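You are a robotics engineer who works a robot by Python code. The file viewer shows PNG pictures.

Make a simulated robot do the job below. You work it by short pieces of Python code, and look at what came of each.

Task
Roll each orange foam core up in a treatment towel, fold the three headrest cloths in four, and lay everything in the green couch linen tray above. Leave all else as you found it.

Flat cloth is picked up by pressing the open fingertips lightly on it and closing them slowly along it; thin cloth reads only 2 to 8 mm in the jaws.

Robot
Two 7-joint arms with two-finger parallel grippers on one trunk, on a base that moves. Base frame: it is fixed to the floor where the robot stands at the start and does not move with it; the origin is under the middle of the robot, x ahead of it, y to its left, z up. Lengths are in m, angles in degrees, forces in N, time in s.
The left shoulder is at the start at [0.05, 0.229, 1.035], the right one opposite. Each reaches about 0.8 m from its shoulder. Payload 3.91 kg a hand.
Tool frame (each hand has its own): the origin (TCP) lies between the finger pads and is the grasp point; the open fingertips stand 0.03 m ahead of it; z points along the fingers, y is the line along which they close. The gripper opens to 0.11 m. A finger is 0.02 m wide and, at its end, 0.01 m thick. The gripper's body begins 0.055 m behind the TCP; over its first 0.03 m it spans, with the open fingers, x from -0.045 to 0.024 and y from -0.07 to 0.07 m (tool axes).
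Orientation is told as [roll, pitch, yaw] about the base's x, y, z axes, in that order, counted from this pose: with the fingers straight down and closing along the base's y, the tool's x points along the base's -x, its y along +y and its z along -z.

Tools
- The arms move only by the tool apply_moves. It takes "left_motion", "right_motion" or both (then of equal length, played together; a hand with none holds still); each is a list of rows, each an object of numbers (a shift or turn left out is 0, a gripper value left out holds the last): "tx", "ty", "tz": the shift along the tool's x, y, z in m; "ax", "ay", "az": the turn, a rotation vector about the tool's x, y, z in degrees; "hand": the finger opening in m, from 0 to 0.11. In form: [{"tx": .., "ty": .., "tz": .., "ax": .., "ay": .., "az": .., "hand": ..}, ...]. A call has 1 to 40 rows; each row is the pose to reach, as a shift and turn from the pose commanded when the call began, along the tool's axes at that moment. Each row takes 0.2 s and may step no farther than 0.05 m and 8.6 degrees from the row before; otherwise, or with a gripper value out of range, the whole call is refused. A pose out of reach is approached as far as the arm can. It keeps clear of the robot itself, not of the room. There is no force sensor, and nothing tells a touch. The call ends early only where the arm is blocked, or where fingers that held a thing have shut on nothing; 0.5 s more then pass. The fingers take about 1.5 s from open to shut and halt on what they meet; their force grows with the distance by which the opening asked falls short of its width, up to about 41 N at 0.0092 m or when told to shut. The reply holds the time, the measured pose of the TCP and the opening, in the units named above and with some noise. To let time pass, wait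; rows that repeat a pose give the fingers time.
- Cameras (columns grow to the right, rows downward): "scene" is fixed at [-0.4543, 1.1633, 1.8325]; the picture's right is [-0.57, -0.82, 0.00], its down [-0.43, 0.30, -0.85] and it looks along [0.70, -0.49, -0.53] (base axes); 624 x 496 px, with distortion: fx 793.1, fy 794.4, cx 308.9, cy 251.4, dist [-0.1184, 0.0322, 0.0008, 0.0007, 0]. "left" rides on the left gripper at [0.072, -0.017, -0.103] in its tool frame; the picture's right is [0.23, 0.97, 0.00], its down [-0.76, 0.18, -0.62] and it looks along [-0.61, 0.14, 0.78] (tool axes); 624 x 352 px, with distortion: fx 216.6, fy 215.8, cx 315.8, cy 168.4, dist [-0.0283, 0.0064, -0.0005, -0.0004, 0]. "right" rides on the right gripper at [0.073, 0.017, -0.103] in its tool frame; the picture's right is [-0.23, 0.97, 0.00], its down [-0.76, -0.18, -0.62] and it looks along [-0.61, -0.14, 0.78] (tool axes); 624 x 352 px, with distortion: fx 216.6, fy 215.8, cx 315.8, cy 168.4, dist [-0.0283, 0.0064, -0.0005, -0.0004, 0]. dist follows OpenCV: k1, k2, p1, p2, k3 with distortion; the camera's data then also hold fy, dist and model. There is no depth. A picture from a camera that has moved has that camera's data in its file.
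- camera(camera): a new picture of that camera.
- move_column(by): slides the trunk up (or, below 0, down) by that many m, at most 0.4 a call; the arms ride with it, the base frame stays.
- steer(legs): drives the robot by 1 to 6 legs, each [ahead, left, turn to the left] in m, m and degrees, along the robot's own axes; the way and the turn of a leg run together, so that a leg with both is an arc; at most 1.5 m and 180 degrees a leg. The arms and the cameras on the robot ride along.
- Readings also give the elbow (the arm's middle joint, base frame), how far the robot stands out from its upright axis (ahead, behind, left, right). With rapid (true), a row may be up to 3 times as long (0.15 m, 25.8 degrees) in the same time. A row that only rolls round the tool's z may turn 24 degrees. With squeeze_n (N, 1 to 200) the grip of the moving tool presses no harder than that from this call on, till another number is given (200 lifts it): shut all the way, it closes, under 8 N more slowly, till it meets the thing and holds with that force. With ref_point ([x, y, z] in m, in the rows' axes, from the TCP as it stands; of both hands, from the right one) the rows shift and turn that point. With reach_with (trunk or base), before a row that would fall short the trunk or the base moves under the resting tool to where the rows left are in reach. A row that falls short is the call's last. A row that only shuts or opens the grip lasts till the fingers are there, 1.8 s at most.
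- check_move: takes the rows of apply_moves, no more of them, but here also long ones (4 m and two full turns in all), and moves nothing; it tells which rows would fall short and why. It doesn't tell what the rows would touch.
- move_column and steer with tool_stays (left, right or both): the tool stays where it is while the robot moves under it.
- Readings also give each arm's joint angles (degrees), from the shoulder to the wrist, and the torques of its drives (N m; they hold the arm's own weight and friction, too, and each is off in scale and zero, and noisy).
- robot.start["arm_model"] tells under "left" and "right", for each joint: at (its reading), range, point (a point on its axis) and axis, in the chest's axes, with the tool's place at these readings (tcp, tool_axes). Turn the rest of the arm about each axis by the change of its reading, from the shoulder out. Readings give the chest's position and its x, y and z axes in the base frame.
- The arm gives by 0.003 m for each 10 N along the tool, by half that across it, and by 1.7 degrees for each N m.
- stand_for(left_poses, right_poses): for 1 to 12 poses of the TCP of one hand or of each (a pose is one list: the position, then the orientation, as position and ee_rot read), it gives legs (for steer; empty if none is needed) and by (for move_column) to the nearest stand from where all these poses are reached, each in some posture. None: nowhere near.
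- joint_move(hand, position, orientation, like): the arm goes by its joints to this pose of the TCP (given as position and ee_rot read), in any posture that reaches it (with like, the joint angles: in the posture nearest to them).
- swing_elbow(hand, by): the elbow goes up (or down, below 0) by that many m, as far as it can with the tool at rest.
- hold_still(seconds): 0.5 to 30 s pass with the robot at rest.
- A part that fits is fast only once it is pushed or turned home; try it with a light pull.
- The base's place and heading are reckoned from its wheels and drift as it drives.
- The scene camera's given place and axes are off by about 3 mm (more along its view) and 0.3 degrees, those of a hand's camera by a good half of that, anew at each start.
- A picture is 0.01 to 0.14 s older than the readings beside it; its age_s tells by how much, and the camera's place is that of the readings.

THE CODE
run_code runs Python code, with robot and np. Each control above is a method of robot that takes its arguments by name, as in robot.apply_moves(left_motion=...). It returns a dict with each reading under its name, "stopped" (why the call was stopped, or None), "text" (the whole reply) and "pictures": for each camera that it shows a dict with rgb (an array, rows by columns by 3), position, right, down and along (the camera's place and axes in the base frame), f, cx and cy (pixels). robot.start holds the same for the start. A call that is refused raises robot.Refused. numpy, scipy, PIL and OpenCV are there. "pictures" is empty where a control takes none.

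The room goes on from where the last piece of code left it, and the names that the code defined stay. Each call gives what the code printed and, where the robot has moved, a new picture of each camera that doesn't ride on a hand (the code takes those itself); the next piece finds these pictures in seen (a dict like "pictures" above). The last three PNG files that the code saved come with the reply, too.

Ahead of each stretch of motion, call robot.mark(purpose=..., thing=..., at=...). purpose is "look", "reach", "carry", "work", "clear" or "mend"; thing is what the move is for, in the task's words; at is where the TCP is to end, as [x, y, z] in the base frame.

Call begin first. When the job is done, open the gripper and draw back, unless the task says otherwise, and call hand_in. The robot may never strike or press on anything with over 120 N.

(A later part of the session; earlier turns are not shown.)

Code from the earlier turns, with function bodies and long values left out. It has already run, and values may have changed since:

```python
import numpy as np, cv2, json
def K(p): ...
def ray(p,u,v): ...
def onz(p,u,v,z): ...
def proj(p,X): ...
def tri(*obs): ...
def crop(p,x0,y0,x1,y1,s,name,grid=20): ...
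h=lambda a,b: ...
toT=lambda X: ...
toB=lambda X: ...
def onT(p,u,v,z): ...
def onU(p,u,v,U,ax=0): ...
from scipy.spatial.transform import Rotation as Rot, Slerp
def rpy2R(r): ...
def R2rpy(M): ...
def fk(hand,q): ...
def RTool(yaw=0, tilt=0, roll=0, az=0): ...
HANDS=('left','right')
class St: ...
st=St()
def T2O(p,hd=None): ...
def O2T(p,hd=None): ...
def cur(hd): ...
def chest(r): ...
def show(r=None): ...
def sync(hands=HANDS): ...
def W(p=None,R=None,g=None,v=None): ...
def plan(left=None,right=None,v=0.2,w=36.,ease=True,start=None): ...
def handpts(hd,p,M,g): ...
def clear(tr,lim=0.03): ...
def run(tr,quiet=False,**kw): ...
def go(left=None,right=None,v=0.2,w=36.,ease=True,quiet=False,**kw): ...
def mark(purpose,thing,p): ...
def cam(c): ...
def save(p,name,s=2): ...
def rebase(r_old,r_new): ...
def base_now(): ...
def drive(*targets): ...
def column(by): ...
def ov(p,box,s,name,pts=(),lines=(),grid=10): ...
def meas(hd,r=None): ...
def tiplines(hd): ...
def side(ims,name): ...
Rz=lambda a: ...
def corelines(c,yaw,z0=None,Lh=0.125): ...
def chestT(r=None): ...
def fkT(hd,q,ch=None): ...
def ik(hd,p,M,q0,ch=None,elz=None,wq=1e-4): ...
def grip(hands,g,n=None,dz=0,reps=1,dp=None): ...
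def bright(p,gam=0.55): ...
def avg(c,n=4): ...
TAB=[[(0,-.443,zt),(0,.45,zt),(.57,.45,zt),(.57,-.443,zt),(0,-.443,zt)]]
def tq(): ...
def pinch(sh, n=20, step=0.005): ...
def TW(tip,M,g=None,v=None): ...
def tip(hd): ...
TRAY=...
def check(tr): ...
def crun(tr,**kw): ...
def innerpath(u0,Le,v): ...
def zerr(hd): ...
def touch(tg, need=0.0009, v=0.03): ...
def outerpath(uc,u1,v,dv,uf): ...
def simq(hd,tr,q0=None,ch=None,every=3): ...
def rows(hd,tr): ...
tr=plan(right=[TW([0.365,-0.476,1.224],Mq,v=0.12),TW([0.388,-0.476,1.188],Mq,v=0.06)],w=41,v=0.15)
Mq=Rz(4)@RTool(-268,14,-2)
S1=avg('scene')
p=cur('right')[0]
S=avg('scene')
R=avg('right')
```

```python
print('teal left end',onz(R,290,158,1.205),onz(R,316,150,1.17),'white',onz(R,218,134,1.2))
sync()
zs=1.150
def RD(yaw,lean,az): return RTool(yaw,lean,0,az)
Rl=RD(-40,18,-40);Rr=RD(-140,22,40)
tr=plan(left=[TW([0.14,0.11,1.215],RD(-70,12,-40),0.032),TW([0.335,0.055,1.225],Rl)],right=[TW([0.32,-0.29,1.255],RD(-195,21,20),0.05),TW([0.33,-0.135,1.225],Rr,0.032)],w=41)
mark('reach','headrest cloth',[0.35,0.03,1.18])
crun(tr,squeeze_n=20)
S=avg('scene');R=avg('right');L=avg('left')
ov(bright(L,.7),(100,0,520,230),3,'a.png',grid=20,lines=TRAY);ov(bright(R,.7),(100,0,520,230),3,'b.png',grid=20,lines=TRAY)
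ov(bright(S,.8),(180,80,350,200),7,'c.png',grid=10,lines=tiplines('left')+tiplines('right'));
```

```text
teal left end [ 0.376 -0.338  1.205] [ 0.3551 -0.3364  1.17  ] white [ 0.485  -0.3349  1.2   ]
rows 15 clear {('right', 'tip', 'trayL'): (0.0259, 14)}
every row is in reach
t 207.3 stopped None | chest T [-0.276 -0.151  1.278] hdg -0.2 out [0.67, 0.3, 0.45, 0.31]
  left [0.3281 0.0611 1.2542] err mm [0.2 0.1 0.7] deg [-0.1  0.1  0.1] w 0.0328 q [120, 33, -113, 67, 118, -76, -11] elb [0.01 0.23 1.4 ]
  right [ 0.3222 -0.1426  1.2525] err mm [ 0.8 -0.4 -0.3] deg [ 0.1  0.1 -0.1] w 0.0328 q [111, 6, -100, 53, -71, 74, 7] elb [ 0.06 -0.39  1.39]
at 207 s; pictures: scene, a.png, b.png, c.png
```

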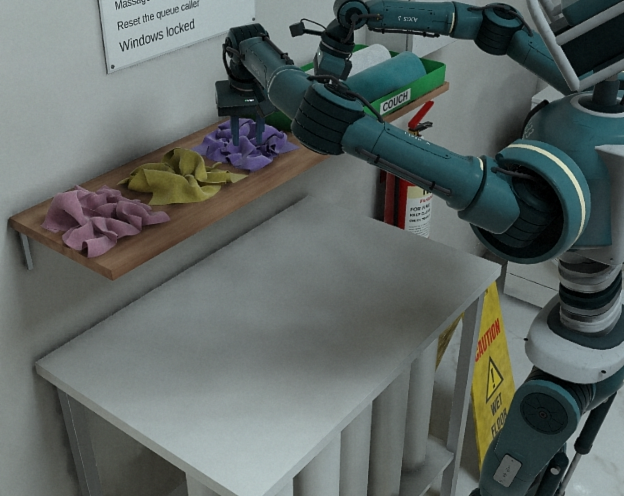

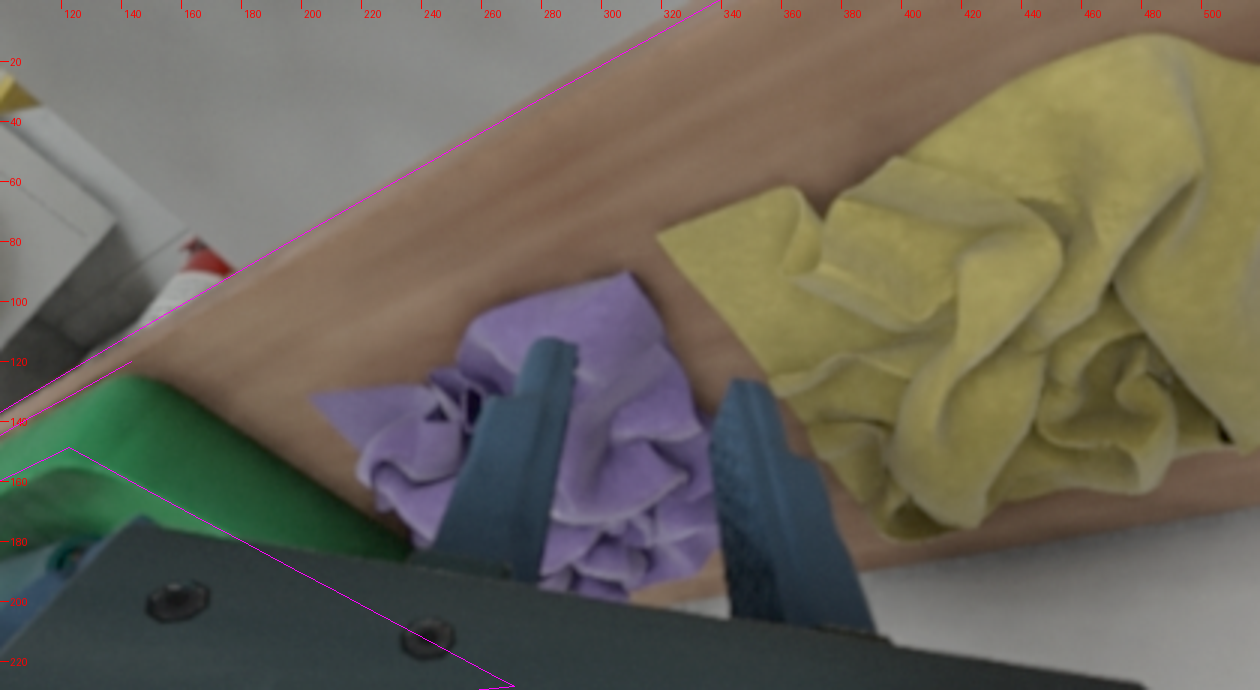

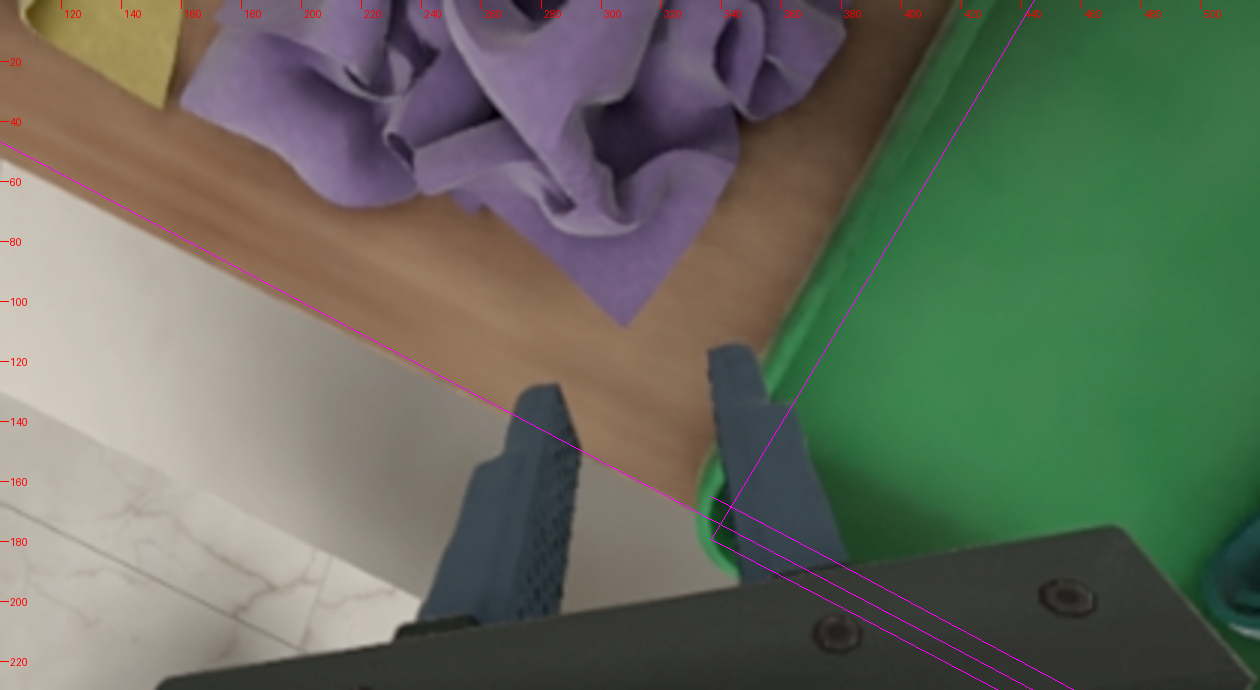

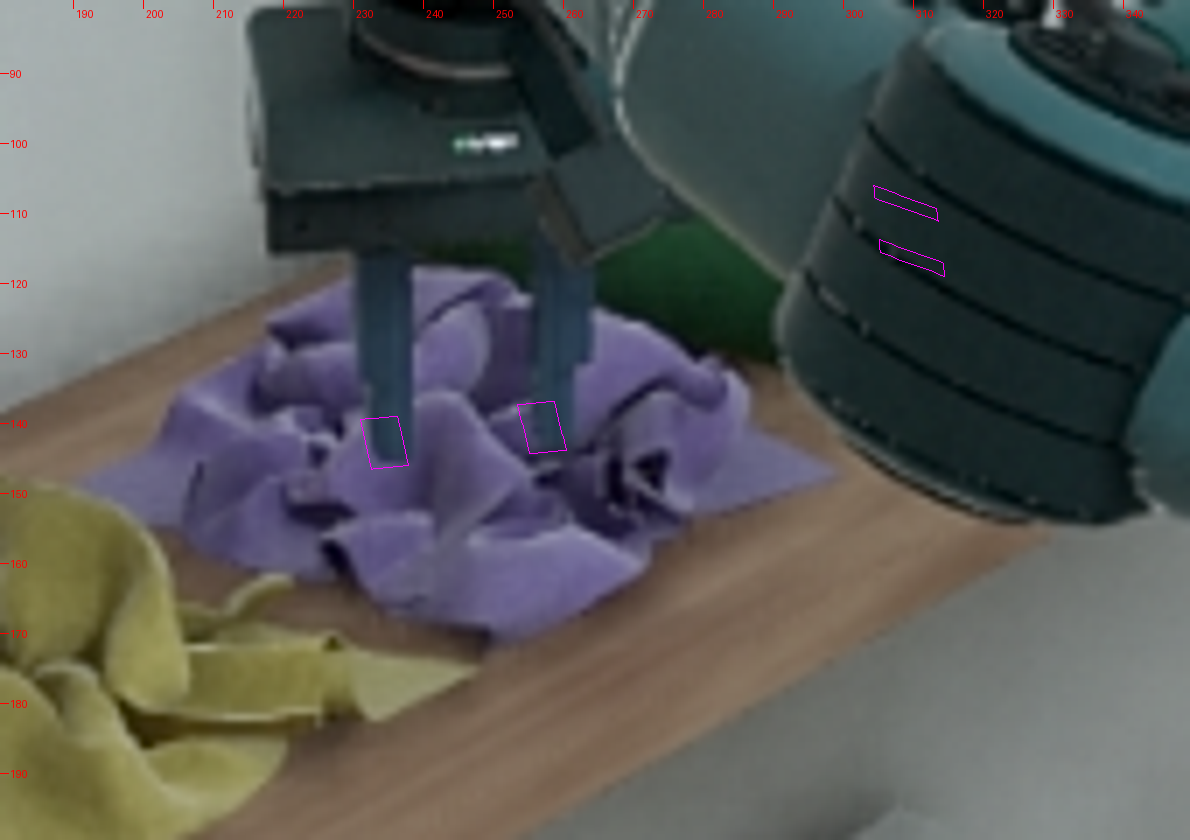

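```python
for n,l,r_,s in (('A',(203,131),(307.5,108.5),(298.5,147)),('B',(308.5,90),(160,35),(250,171)),('Y',(318,78),(153,36),(247.5,174))):
    print(n,'LR',tri((L,*l),(R,*r_)),'LS',tri((L,*l),(S,*s)),'RS',tri((R,*r_),(S,*s)))
    print('   on shelf L',onz(L,*l,zs+.001),'R',onz(R,*r_,zs+.001),'S',onz(S,*s,zs+.001))
print('A edges R',[onz(R,*q,zs+.001)[:2] for q in((262,68),(345,54),(300,78))])
print('A ridge',tri((L,220,156),(R,305,77)))
print('B edges L',[onz(L,*q,zs+.003)[:2] for q in((258,105),(280,97),(321,110),(333,135))],'Y edge',[onz(L,*q,zs+.001)[:2] for q in((335,100),(356,128))])
print('B ridge',tri((L,256,108),(R,212,68),(S,271,159)))
ov(bright(L,.8),(230,60,380,180),8,'a.png',grid=10);ov(bright(R,.8),(140,0,360,120),6,'b.png',grid=10);
```

```text
A LR (array([ 0.3405, -0.1145,  1.1535]), [0.0034, 0.0034]) LS (array([ 0.3458, -0.118 ,  1.1496]), [0.0001, 0.0001]) RS (array([ 0.3394, -0.1143,  1.1528]), [0.0026, 0.0026])
   on shelf L [ 0.345  -0.1161  1.151 ] R [ 0.3373 -0.1157  1.151 ] S [ 0.344  -0.1159  1.151 ]
B LR (array([0.3364, 0.0386, 1.163 ]), [0.0038, 0.0038]) LS (array([0.3451, 0.0359, 1.1543]), [0.0004, 0.0004]) RS (array([0.3351, 0.0421, 1.1584]), [0.003, 0.003])
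   on shelf L [0.3475 0.0347 1.151 ] R [0.332  0.0458 1.151 ] S [0.3492 0.0308 1.151 ]
Y LR (array([0.332 , 0.0498, 1.1574]), [0.0041, 0.0041]) LS (array([0.3374, 0.0508, 1.1557]), [0.0003, 0.0003]) RS (array([0.3318, 0.0514, 1.1561]), [0.0043, 0.0043])
   on shelf L [0.3397 0.049  1.151 ] R [0.3279 0.0523 1.151 ] S [0.3443 0.0438 1.151 ]
A edges R [array([ 0.3506, -0.0587]), array([ 0.3976, -0.1243]), array([ 0.3595, -0.0961])]
A ridge (array([ 0.3657, -0.1023,  1.1773]), [0.0044, 0.0044])
B edges L [array([ 0.3404, -0.0221]), array([0.3416, 0.0054]), array([0.3732, 0.0357]), array([0.4132, 0.0319])] Y edge [array([0.3688, 0.0534]), array([0.4146, 0.0599])]
B ridge (array([ 0.3331, -0.0177,  1.1639]), [0.0028, 0.0045, 0.0022])
at 207 s; pictures: a.png, b.png
```

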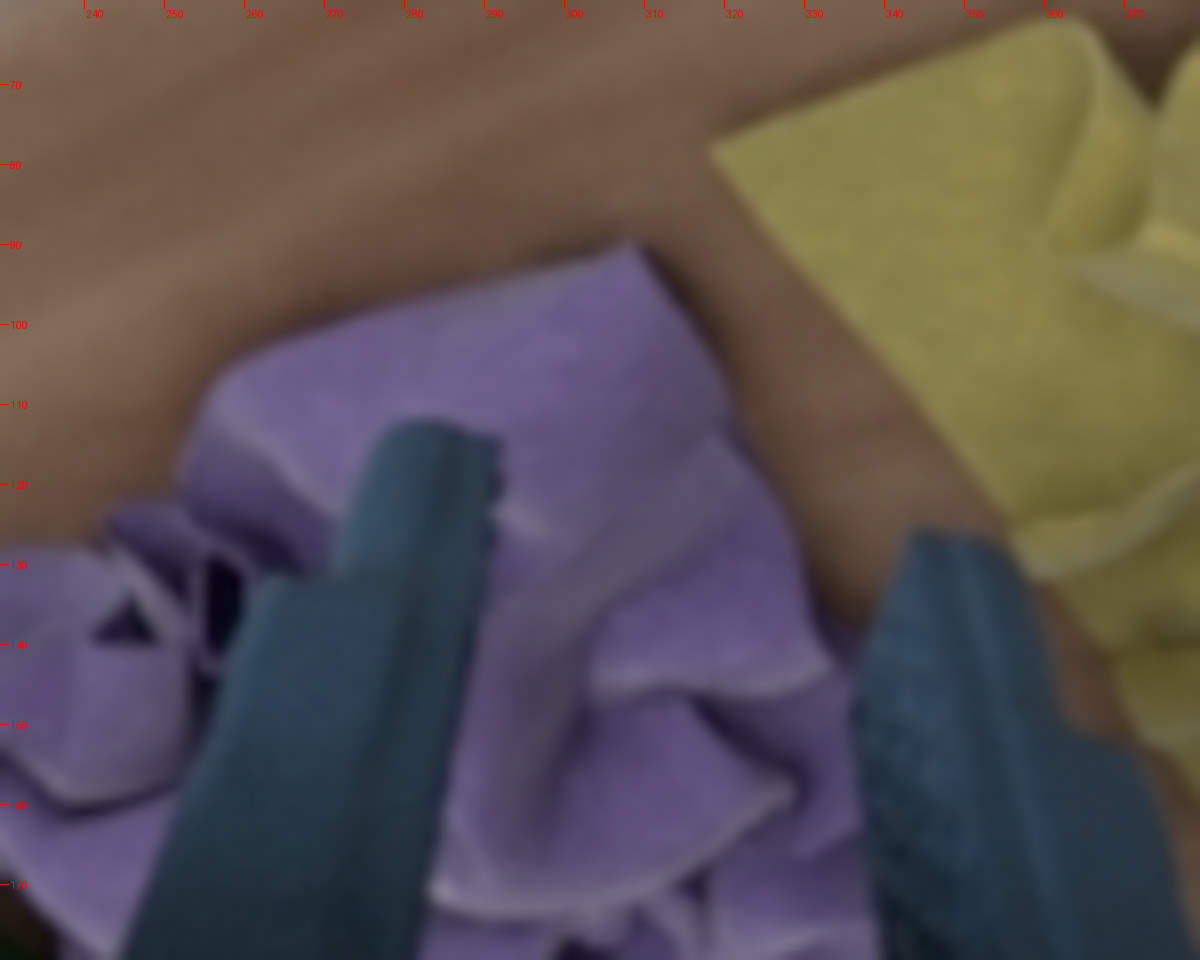

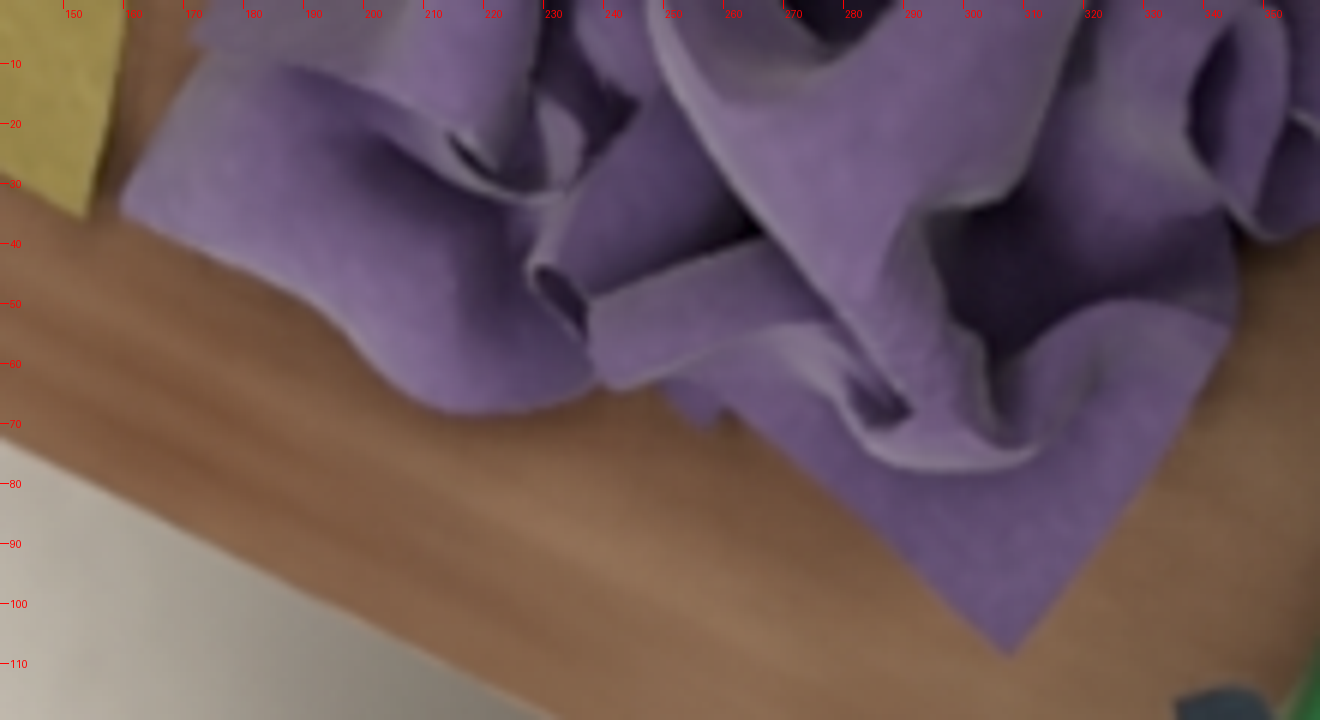

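```python
dv=lambda a:np.array([np.cos(np.radians(a)),np.sin(np.radians(a)),0])
Rl=RD(-48,9,-48);Rr=RD(-145,12,35)
pB=np.array([0.3460,0.0353,0])+0.021*dv(-48); pA=np.array([0.3380,-0.1157,0])+0.021*dv(35)
zl=1.151;
tr=plan(left=[TW(pB+[0,0,zl+0.012]-0.004*dv(-48),Rl,0.026)],right=[TW(pA+[0,0,zl+0.012]-0.006*dv(35),Rr,0.026)],v=0.1)
crun(tr,quiet=True)
touch({'left':(pB+[0,0,zl+0.0],Rl),'right':(pA+[0,0,zl+0.0],Rr)}); show()
R=avg('right');L=avg('left')
side([ov(bright(L,.7),(240,50,400,190),4,'a.png',grid=20),ov(bright(R,.7),(240,50,400,190),4,'a.png',grid=20)],'a.png')
```

```text
rows 5 clear {('left', 'tip', 'shelf'): (0.0104, 4), ('right', 'tip', 'trayL'): (0.0203, 1), ('right', 'fing', 'trayL'): (0.0219, 2), ('right', 'tip', 'shelf'): (0.0099, 4), 'hands': (0.0117, 4)}
right hand would fall short: row 5 (row 5: joint 2, 4 at its end (1 is at the shoulder); short by 0.004 m and 1.0 degrees; no clear posture reaches the last pose from here; it does with the base 0.1 m ahead and 0.0 to the left; it does with the tool turned by [12.0, -9.0, 0.0] degrees about the base axes; with reach_with the robot looks for a place from which the rows are in reach)
Traceback (most recent call last):
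  File "code76", line 7, in <module>
    crun(tr,quiet=True)
    ~~~~^^^^^^^^^^^^^^^
  File "code48", line 8, in crun
    if not check(tr): raise RuntimeError('not in reach')
                      ^^^^^^^^^^^^^^^^^^^^^^^^^^^^^^^^^^
RuntimeError: not in reach
at 207 s; pictures: scene
```

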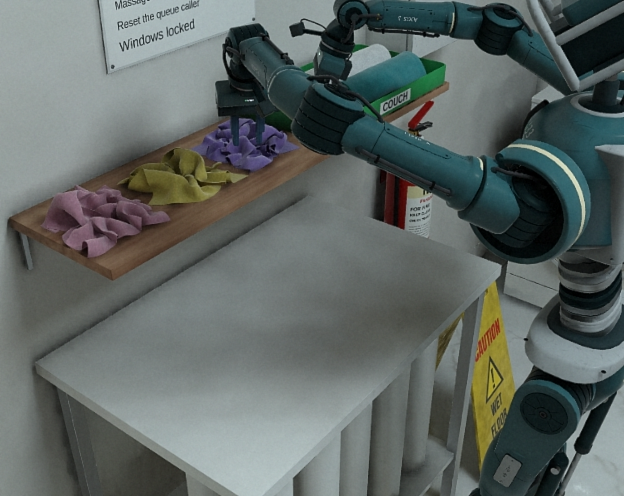

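```python
def hboxes(hd,g):
    s=-1 if hd=='left' else 1; y=g/2
    return [((-.011,y,-.055),(.011,y+.016,.03)),((-.011,-y-.016,-.055),(.011,-y,.03)),((-.045,-.07,-.12),(.024,.07,-.055)),((.052,s*.017-.02,-.125),(.094,s*.017+.02,-.085)),((0.02,s*.01-.012,-.15),(.075,s*.01+.012,-.11)),((-.038,-.038,-.225),(.038,.038,-.12))]
def hdist(a,b):
    best=9
    for (h1,x),(h2,y_) in ((('left',a),('right',b)),(('right',b),('left',a))):
        Pn=np.vstack([np.stack(np.meshgrid(*[np.linspace(l,h_,5) for l,h_ in zip(lo,hi)]),-1).reshape(-1,3) for lo,hi in hboxes(h1,x[2])])
        Q=(Pn@x[1].T+x[0]-y_[0])@y_[1]
        for lo,hi in hboxes(h2,y_[2]):
            q=np.maximum(np.array(lo)-Q,Q-np.array(hi)); best=min(best,(np.linalg.norm(np.maximum(q,0),axis=1)+np.minimum(q.max(1),0)).min())
    return round(float(best),4)
_clear0=globals().get('_clear0',clear)
def clear(tr,lim=0.03):
    res={}
    for hd in tr: res.update(_clear0({hd:tr[hd]},lim))
    N=len(next(iter(tr.values()))); T_={hd:tr.get(hd) or [cur(hd)]*N for hd in HANDS}
    d=[hdist(a,b) for a,b in zip(T_['left'],T_['right'])]
    if min(d)<0.06: res['hands']=(min(d),int(np.argmin(d)))
    return res
for ll,lr,al,ar in ((9,20,-48,35),(15,20,-48,35),(15,20,-55,45),(20,20,-48,40)):
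    Rl=RD(al,ll,al);Rr=RD(-180+ar,lr,ar)
    tr=plan(left=[TW(pB+[0,0,zl],Rl,0.026)],right=[TW(pA+0.003*dv(35)+[0,0,zl],Rr,0.026)],v=0.1); print(ll,lr,al,ar); check(tr)
```

```text
9 20 -48 35
rows 6 clear {('left', 'tip', 'shelf'): (-0.0016, 5), ('left', 'fing', 'shelf'): (0.0278, 5), ('right', 'tip', 'trayL'): (0.0198, 1), ('right', 'fing', 'trayL'): (0.02, 2), ('right', 'tip', 'shelf'): (-0.0034, 5), ('right', 'fing', 'shelf'): (0.0241, 5), ('right', 'body', 'trayL'): (0.0297, 5), 'hands': (0.0111, 5)}
every row is in reach
15 20 -48 35
rows 6 clear {('left', 'tip', 'shelf'): (-0.0026, 5), ('left', 'fing', 'shelf'): (0.0259, 5), ('right', 'tip', 'trayL'): (0.0198, 1), ('right', 'fing', 'trayL'): (0.02, 2), ('right', 'tip', 'shelf'): (-0.0034, 5), ('right', 'fing', 'shelf'): (0.0241, 5), ('right', 'body', 'trayL'): (0.0297, 5), 'hands': (0.0121, 5)}
every row is in reach
15 20 -55 45
rows 6 clear {('left', 'tip', 'shelf'): (-0.0026, 5), ('left', 'fing', 'shelf'): (0.0259, 5), ('right', 'tip', 'trayL'): (0.0203, 1), ('right', 'fing', 'trayL'): (0.0202, 2), ('right', 'tip', 'shelf'): (-0.0034, 5), ('right', 'body', 'trayF'): (0.0256, 5), ('right', 'body', 'trayL'): (0.0255, 5), ('right', 'fing', 'shelf'): (0.0241, 5), 'hands': (0.0229, 5)}
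every row is in reach
20 20 -48 40
rows 6 clear {('left', 'tip', 'shelf'): (-0.0034, 5), ('left', 'fing', 'shelf'): (0.0241, 5), ('right', 'tip', 'trayL'): (0.02, 1), ('right', 'fing', 'trayL'): (0.0201, 2), ('right', 'tip', 'shelf'): (-0.0034, 5), ('right', 'fing', 'shelf'): (0.0241, 5), ('right', 'body', 'trayF'): (0.0289, 5), ('right', 'body', 'trayL'): (0.0289, 5), 'hands': (0.0194, 5)}
every row is in reach
at 207 s; pictures: scene
```

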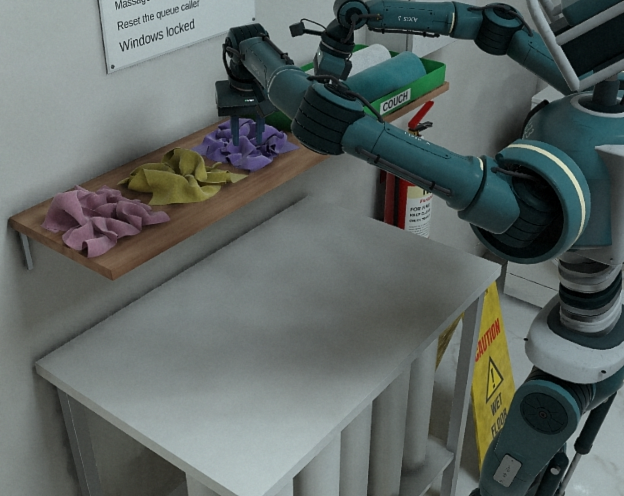

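```python
Rl=RD(-55,15,-55);Rr=RD(-137,20,43)
pB=np.array([0.3460,0.0353,0])+0.0225*dv(-48); pA=np.array([0.3380,-0.1157,0])+0.0245*dv(35)
tr=plan(left=[TW(pB+[0,0,1.166]-0.004*dv(-55),Rl,0.026)],right=[TW(pA+[0,0,1.166]-0.006*dv(43),Rr,0.026)],v=0.1)
crun(tr,quiet=True)
touch({'left':(pB+[0,0,1.1516],Rl),'right':(pA+[0,0,1.1524],Rr)}); show()
R=avg('right');L=avg('left')
side([ov(bright(L,.7),(240,50,400,190),4,'a.png',grid=20),ov(bright(R,.7),(240,50,400,190),4,'a.png',grid=20)],'a.png')
```

```text
rows 5 clear {('left', 'tip', 'shelf'): (0.0124, 4), ('right', 'tip', 'trayL'): (0.0213, 0), ('right', 'fing', 'trayL'): (0.0219, 2), ('right', 'tip', 'shelf'): (0.0116, 4), 'hands': (0.0269, 4)}
every row is in reach
press mm {'left': (np.float64(0.1), np.float64(1.1807)), 'right': (np.float64(0.3), np.float64(1.1809))}
press mm {'left': (np.float64(0.7), np.float64(1.1795)), 'right': (np.float64(-0.1), np.float64(1.1787))}
press mm {'left': (np.float64(1.8), np.float64(1.1788)), 'right': (np.float64(1.0), np.float64(1.178))}
t 211.2 stopped None | chest T [-0.276 -0.151  1.278] hdg -0.2 out [0.7, 0.3, 0.41, 0.3]
  left [0.3566 0.0247 1.1788] err mm [ 0.  -0.2  1.8] deg [-0.1  0.1  0.1] w 0.0252 q [109, 24, -113, 55, 120, -75, -29] elb [0.05 0.19 1.36]
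  right [ 0.35   -0.1083  1.178 ] err mm [-0.5  0.3  1. ] deg [0.  0.1 0.2] w 0.0256 q [102, -6, -101, 34, -72, 73, -4] elb [ 0.07 -0.33  1.34]
at 211 s; pictures: scene, a.png
```

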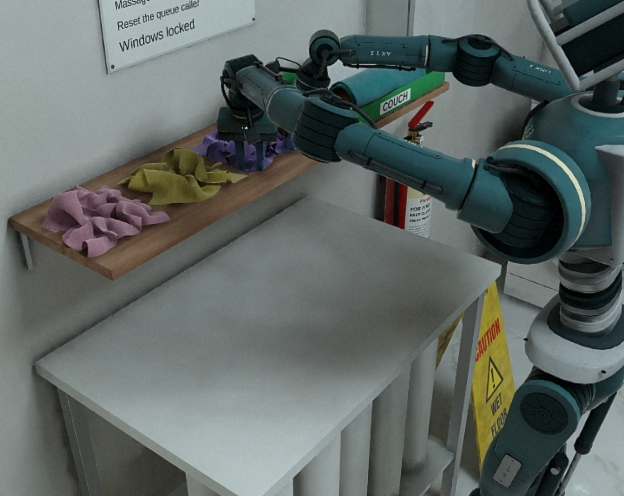

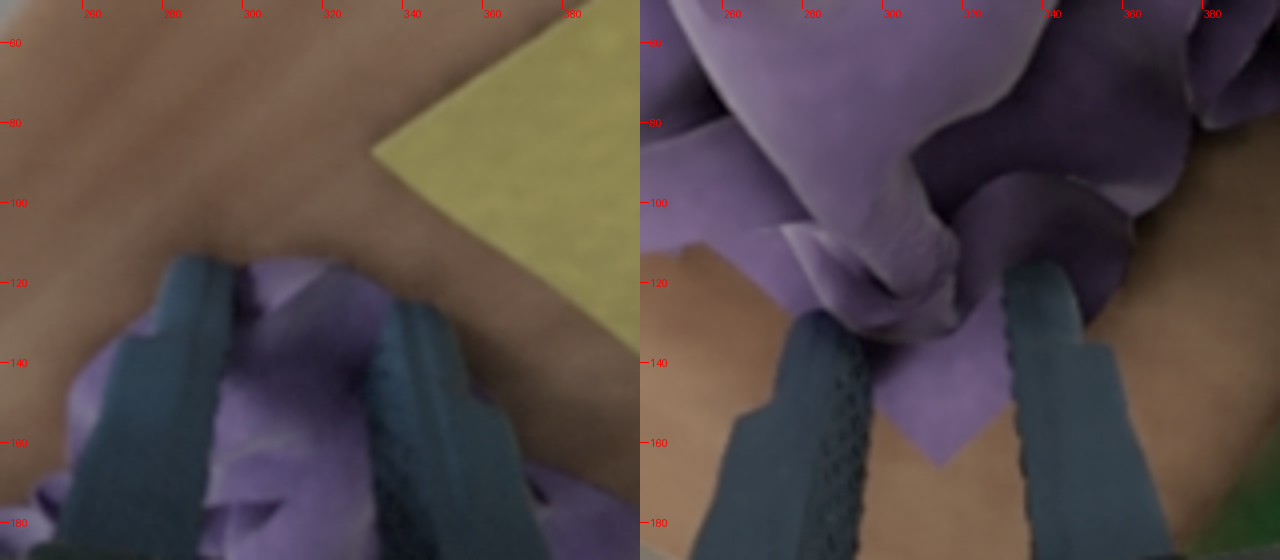

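```python
mark('work','headrest cloth',[0.33,0.035,1.215])
pinch({'left':[0,0,0],'right':[0,0,0]})
assert min(st.r['left_grip_width'],st.r['right_grip_width'])>0.0012
go(left=[TW(tip('left')+[-0.012,0.002,0.035],Rl)],right=[TW(tip('right')+[-0.014,-0.002,0.04],Rr)],v=0.07)
R=avg('right');L=avg('left');S=avg('scene')
side([ov(bright(L,.7),(200,30,440,200),3,'a.png',grid=20),ov(bright(R,.7),(200,30,440,200),3,'a.png',grid=20)],'a.png')
```

```text
t 228.4 stopped None | chest T [-0.276 -0.151  1.278] hdg -0.2 out [0.7, 0.3, 0.41, 0.3]
  left [0.356  0.0251 1.1789] err mm [-0.6  0.2  1.9] deg [-0.1  0.1  0.1] w 0.0022 q [109, 24, -113, 55, 120, -75, -29] elb [0.05 0.19 1.36]
  right [ 0.3499 -0.1081  1.178 ] err mm [-0.7  0.6  1. ] deg [ 0.1 -0.3  0.2] w 0.0018 q [102, -6, -101, 35, -72, 72, -4] elb [ 0.07 -0.33  1.33]
t 229.8 stopped None | chest T [-0.276 -0.151  1.278] hdg -0.2 out [0.68, 0.3, 0.42, 0.3]
  left [0.3445 0.0271 1.2129] err mm [-0.1  0.1  0.9] deg [-0.1  0.1 -0. ] w 0.0022 q [112, 26, -111, 57, 119, -78, -27] elb [0.04 0.19 1.38]
  right [ 0.336  -0.1107  1.217 ] err mm [-0.5 -0.1  0. ] deg [ 0.1 -0.2  0.3] w 0.0018 q [106, -3, -100, 40, -71, 75, 0] elb [ 0.07 -0.35  1.36]
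at 230 s; pictures: scene, a.png
```

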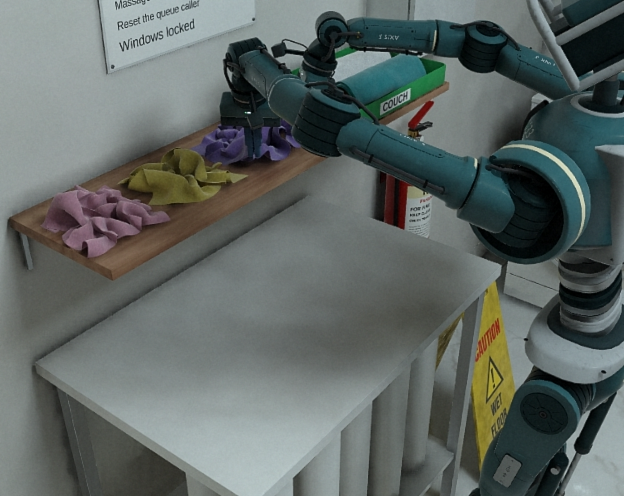

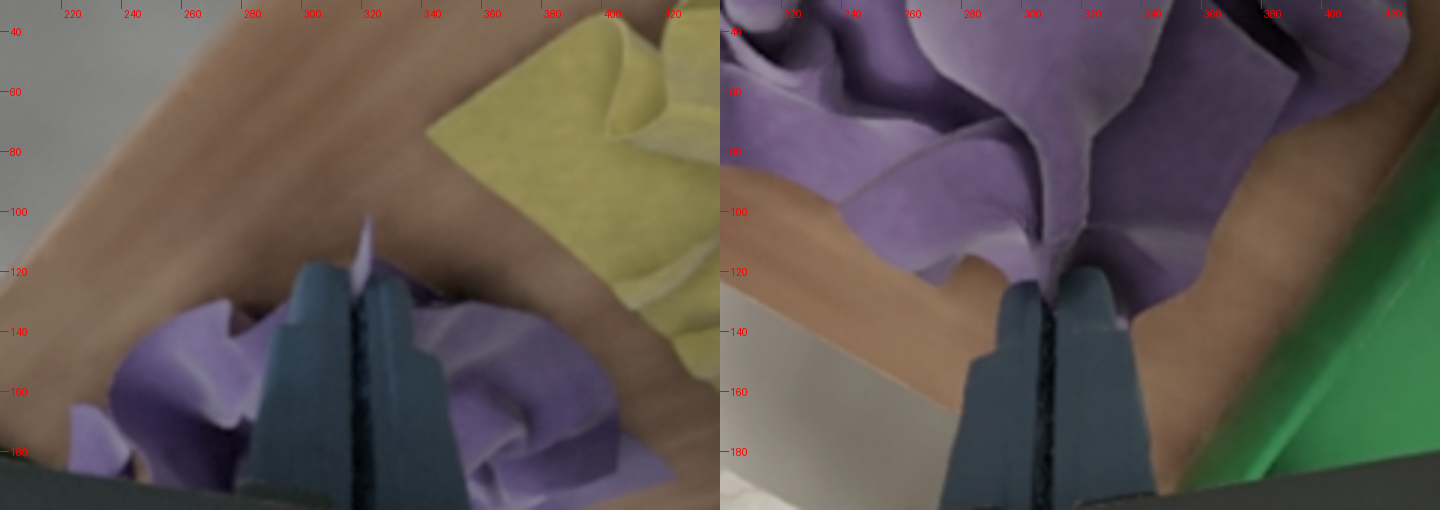

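```python
ov(bright(L,.7),(100,60,380,230),4,'a.png',grid=20,lines=tiplines('right'))
ov(bright(R,.7),(250,60,370,160),10,'b.png',grid=10)
ov(bright(S,.8),(190,90,330,180),8,'c.png',grid=10,lines=tiplines('right'));
```

```text
at 230 s; pictures: a.png, b.png, c.png
```

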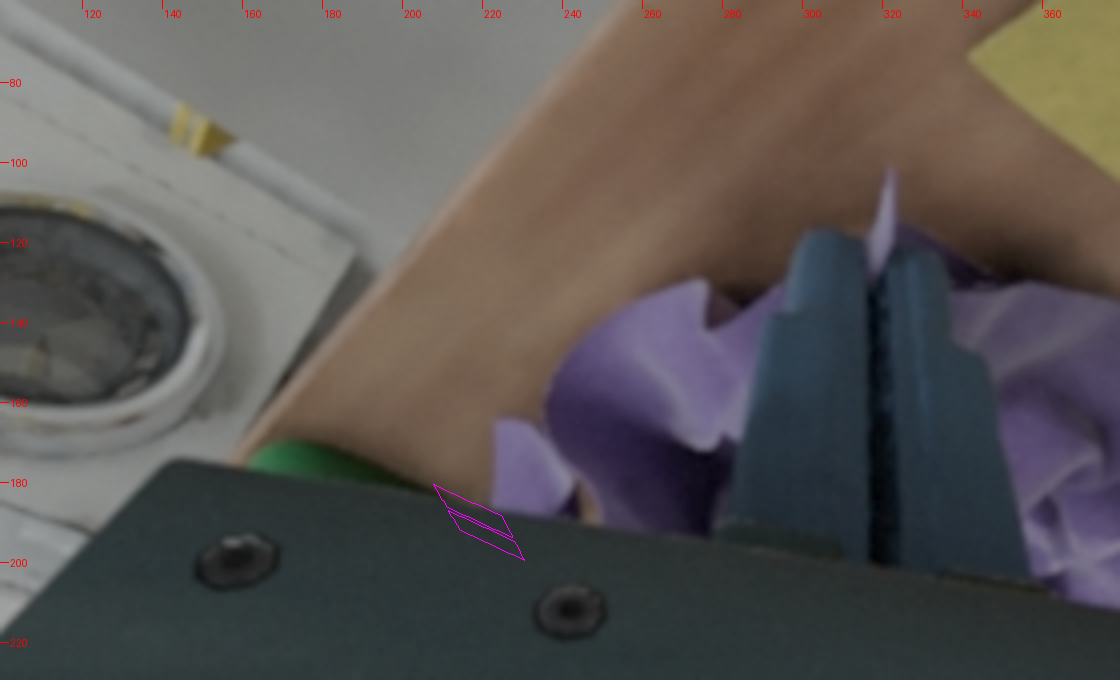

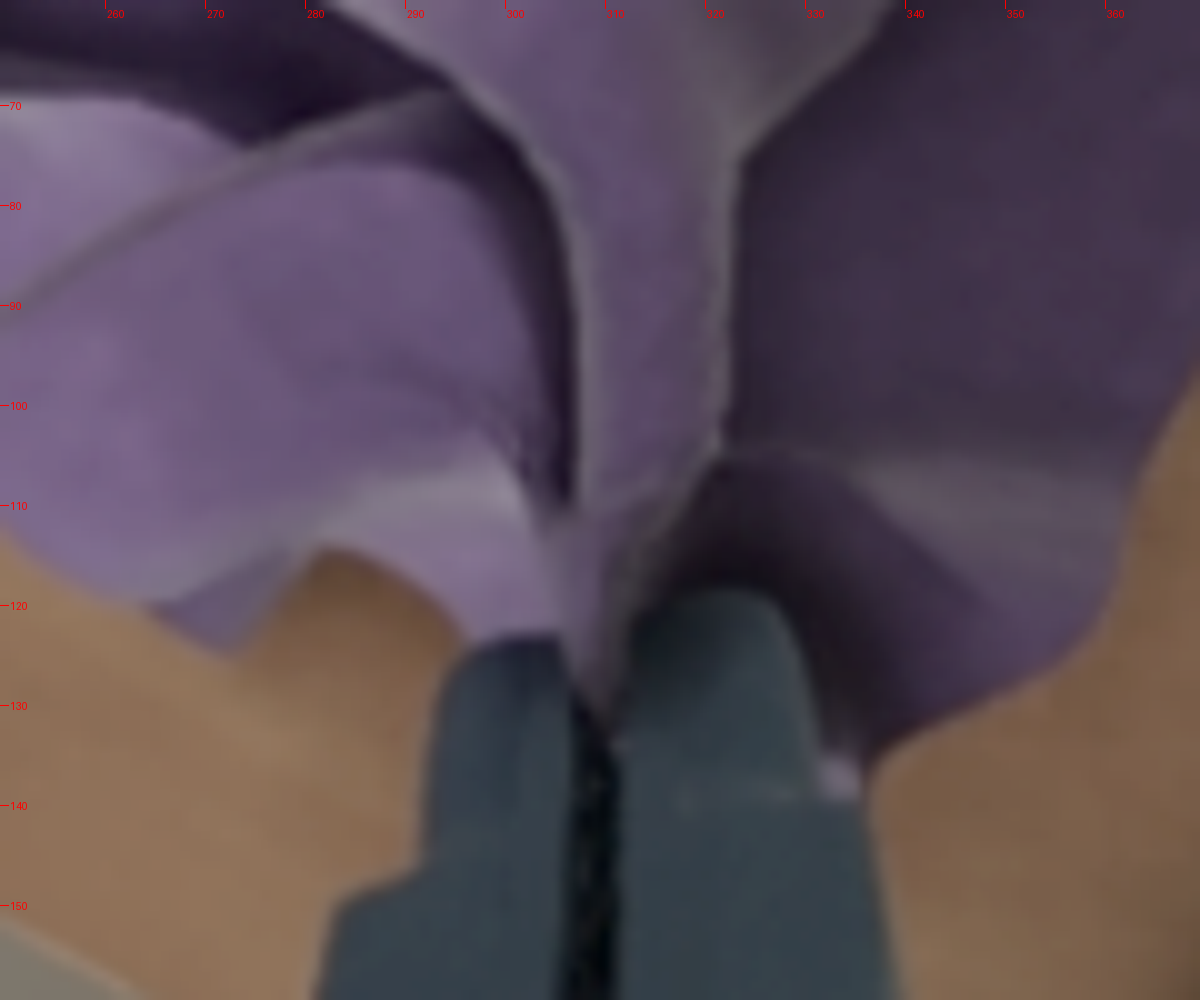

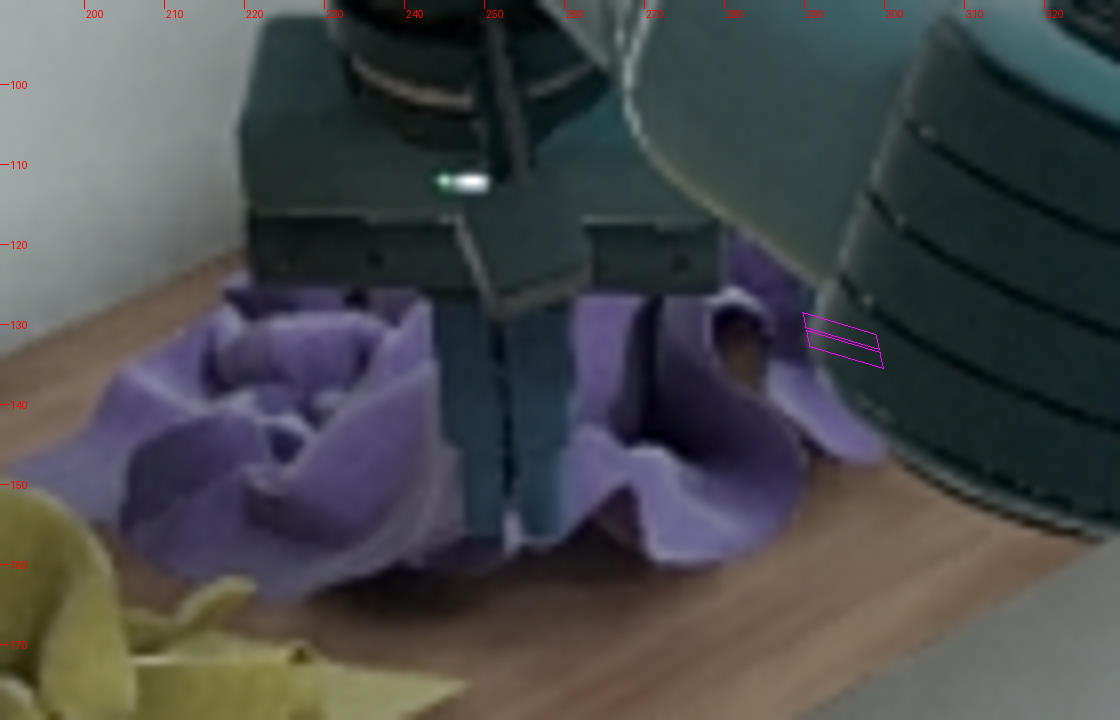

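```python
mark('mend','headrest cloth',[0.318,-0.112,1.177])
t0=tip('right'); t1=np.array([t0[0]+0.003,t0[1],1.1485])
go(right=[TW(t1,Rr)],v=0.06,quiet=True)
go(right=[TW(t1+[-0.003,0,0],Rr,0.028,v=0.003)],quiet=True)
R1=avg('right')
go(right=[TW(t1+[-0.024,-0.004,0],Rr)],v=0.03)
R=avg('right')
side([ov(bright(x,.7),(230,50,400,190),4,'a.png',grid=20) for x in(R1,R)],'a.png')
```

```text
t 244.5 stopped None | chest T [-0.276 -0.151  1.278] hdg -0.2 out [0.67, 0.3, 0.42, 0.3]
  left [0.3447 0.027  1.2122] err mm [0.1 0.1 0.2] deg [-0.1  0.1 -0. ] w 0.0022 q [112, 26, -111, 57, 119, -78, -27] elb [0.05 0.19 1.38]
  right [ 0.315  -0.1147  1.1772] err mm [-0.6 -0.   0.5] deg [-0.  -0.3  0.2] w 0.0263 q [106, 3, -104, 55, -72, 68, 7] elb [ 0.07 -0.38  1.36]
at 244 s; pictures: scene, a.png
```

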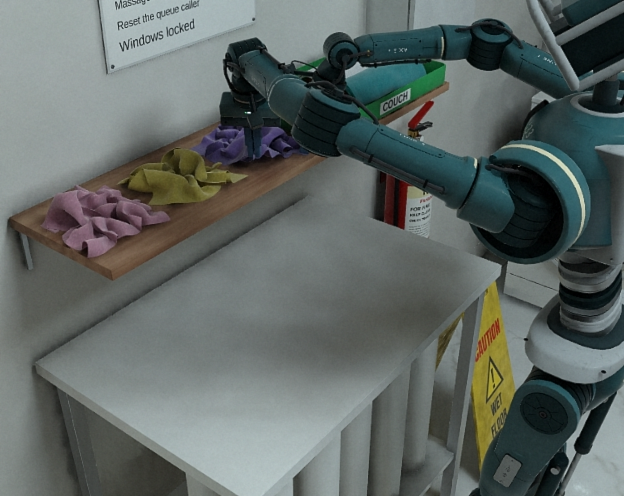

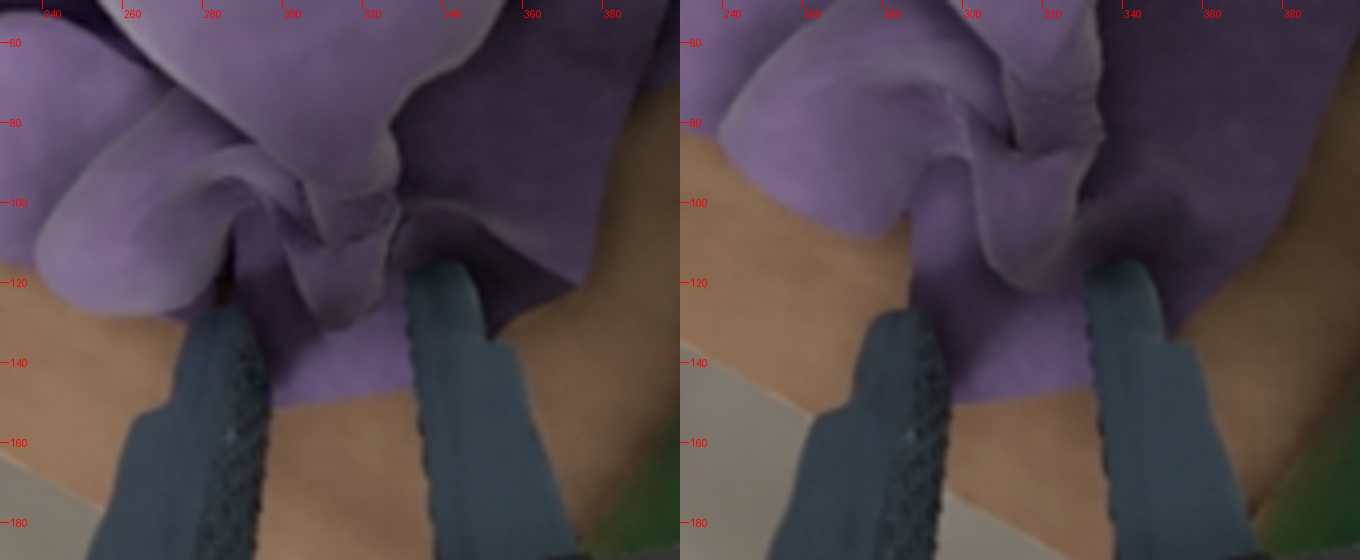

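```python
go(right=[TW(tip('right')+[0,0,0.03],Rr)],v=0.08)
R=avg('right');L=avg('left');S=avg('scene')
side([ov(bright(R,.7),(220,30,400,170),4,'a.png',grid=20),ov(bright(L,.7),(170,120,290,200),5,'a.png',grid=20)],'a.png')
ov(bright(S,.8),(240,110,330,180),10,'c.png',grid=10);
```

```text
t 245.2 stopped None | chest T [-0.276 -0.151  1.278] hdg -0.2 out [0.67, 0.3, 0.42, 0.3]
  left [0.3445 0.0268 1.2124] err mm [-0.1 -0.1  0.4] deg [-0.1  0.1 -0. ] w 0.0022 q [112, 26, -111, 57, 119, -78, -27] elb [0.05 0.19 1.38]
  right [ 0.3156 -0.1145  1.2073] err mm [-0.   0.1  0.6] deg [-0.  -0.3  0.2] w 0.0263 q [108, 2, -103, 52, -71, 72, 6] elb [ 0.07 -0.37  1.37]
at 245 s; pictures: scene, a.png, c.png
```

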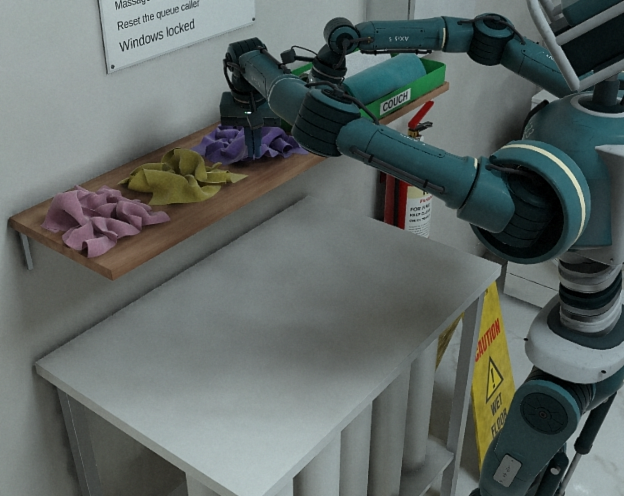

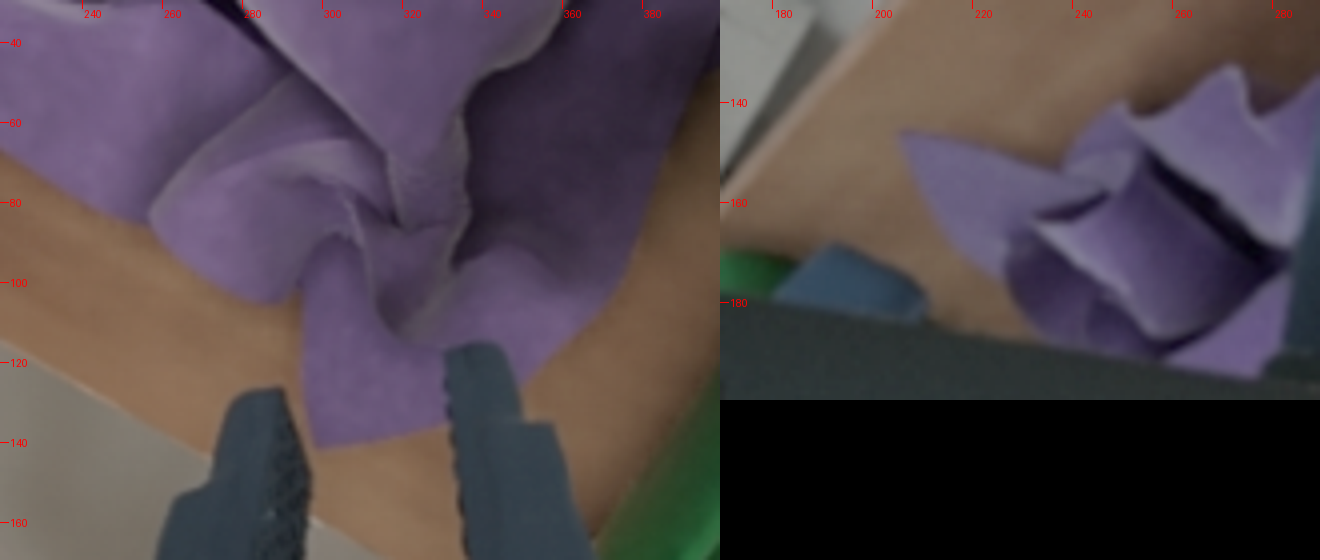

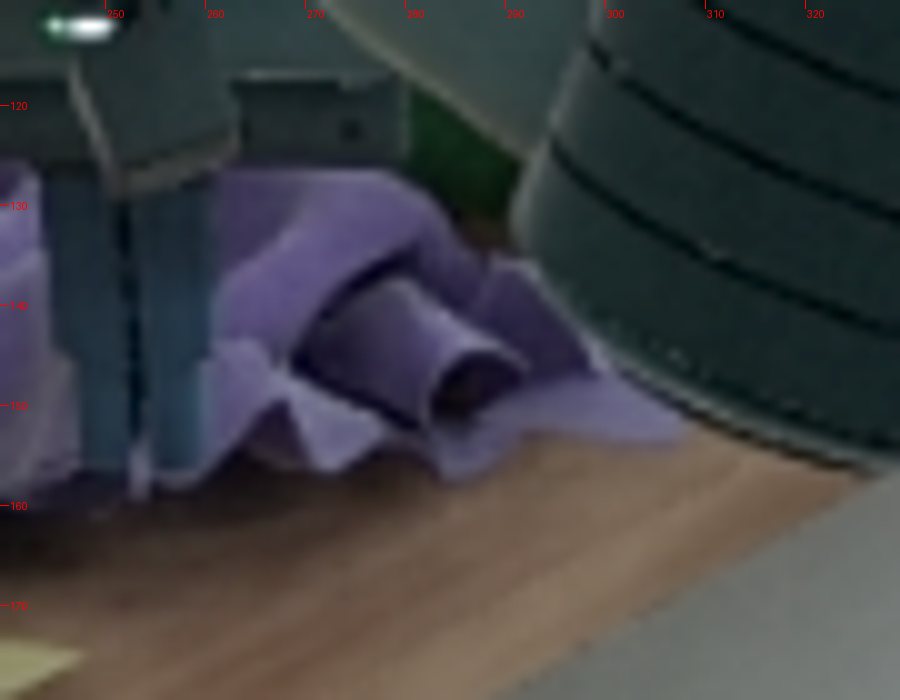

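```python
zs=1.147
A=onz(R,299,142,zs+.001); e1=onz(R,294,105,zs+.001); e2=onz(R,330,137,zs+.001)
ang=lambda d:np.degrees(np.arctan2(d[1],d[0]))
print(A,e1,e2,ang(e1-A),ang(e2-A),'L',onz(L,206,146,zs+.001))
print('ridge',tri((R,322,116),(L,232,163)),tri((R,322,116),(L,228,170)),[onz(R,322,116,zs+hh) for hh in(0.01,0.02,0.03)])
```

```text
[ 0.3036 -0.1001  1.148 ] [ 0.3282 -0.0815  1.148 ] [ 0.3212 -0.1204  1.148 ] 37.12956612324163 -49.0327167665777 L [ 0.3148 -0.1056  1.148 ]
ridge (array([ 0.3389, -0.1031,  1.155 ]), [0.0062, 0.0062]) (array([ 0.3389, -0.1036,  1.1646]), [0.0051, 0.0051]) [array([ 0.3334, -0.1055,  1.157 ]), array([ 0.3344, -0.1055,  1.167 ]), array([ 0.3354, -0.1054,  1.177 ])]
at 245 s; pictures: none, as the robot has not moved
```

```python
Rr=RD(-165,11,15)
pA=np.array([A[0],A[1],0])+0.0175*dv(-6)
crun(plan(right=[TW(pA+[-0.002,0,1.158],Rr,0.022)],v=0.06),quiet=True)
touch({'right':(pA+[0,0,1.1468],Rr)})
R1=avg('right')
pinch({'right':[-0.006,0,0]})
go(right=[TW(tip('right')+[-0.008,-0.002,0.04],Rr)],v=0.07)
R=avg('right');L=avg('left')
side([ov(bright(x,.7),(240,50,390,180),4,'a.png',grid=20) for x in(R1,R)],'a.png')
ov(bright(L,.7),(150,100,330,210),5,'b.png',grid=20);
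```

```text
rows 6 clear {('right', 'tip', 'shelf'): (0.0051, 5), ('right', 'fing', 'trayL'): (0.0268, 0), 'hands': (-0.0001, 5)}
every row is in reach
press mm {'right': (np.float64(0.5), np.float64(1.1767))}
press mm {'right': (np.float64(2.1), np.float64(1.1765))}
t 249.5 stopped None | chest T [-0.276 -0.151  1.278] hdg -0.2 out [0.68, 0.3, 0.42, 0.3]
  left [0.3444 0.0267 1.2125] err mm [-0.2 -0.3  0.5] deg [-0.1  0.1 -0. ] w 0.0022 q [112, 26, -111, 57, 119, -78, -27] elb [0.05 0.19 1.38]
  right [ 0.3098 -0.1041  1.1765] err mm [ 0.3 -0.7  2.1] deg [0.2 0.1 0.2] w 0.0 q [106, -8, -108, 40, -70, 80, 31] elb [ 0.07 -0.32  1.35]
t 250.6 stopped None | chest T [-0.276 -0.151  1.278] hdg -0.2 out [0.67, 0.3, 0.42, 0.3]
  left [0.3445 0.0268 1.2125] err mm [-0.1 -0.1  0.5] deg [-0.1  0.1 -0. ] w 0.0022 q [112, 26, -111, 57, 119, -78, -27] elb [0.05 0.19 1.38]
  right [ 0.3016 -0.1057  1.2151] err mm [ 0.1 -0.3  0.7] deg [0.2 0.1 0.2] w 0.0 q [110, -8, -106, 41, -69, 84, 31] elb [ 0.06 -0.32  1.38]
at 251 s; pictures: scene, a.png, b.png
```

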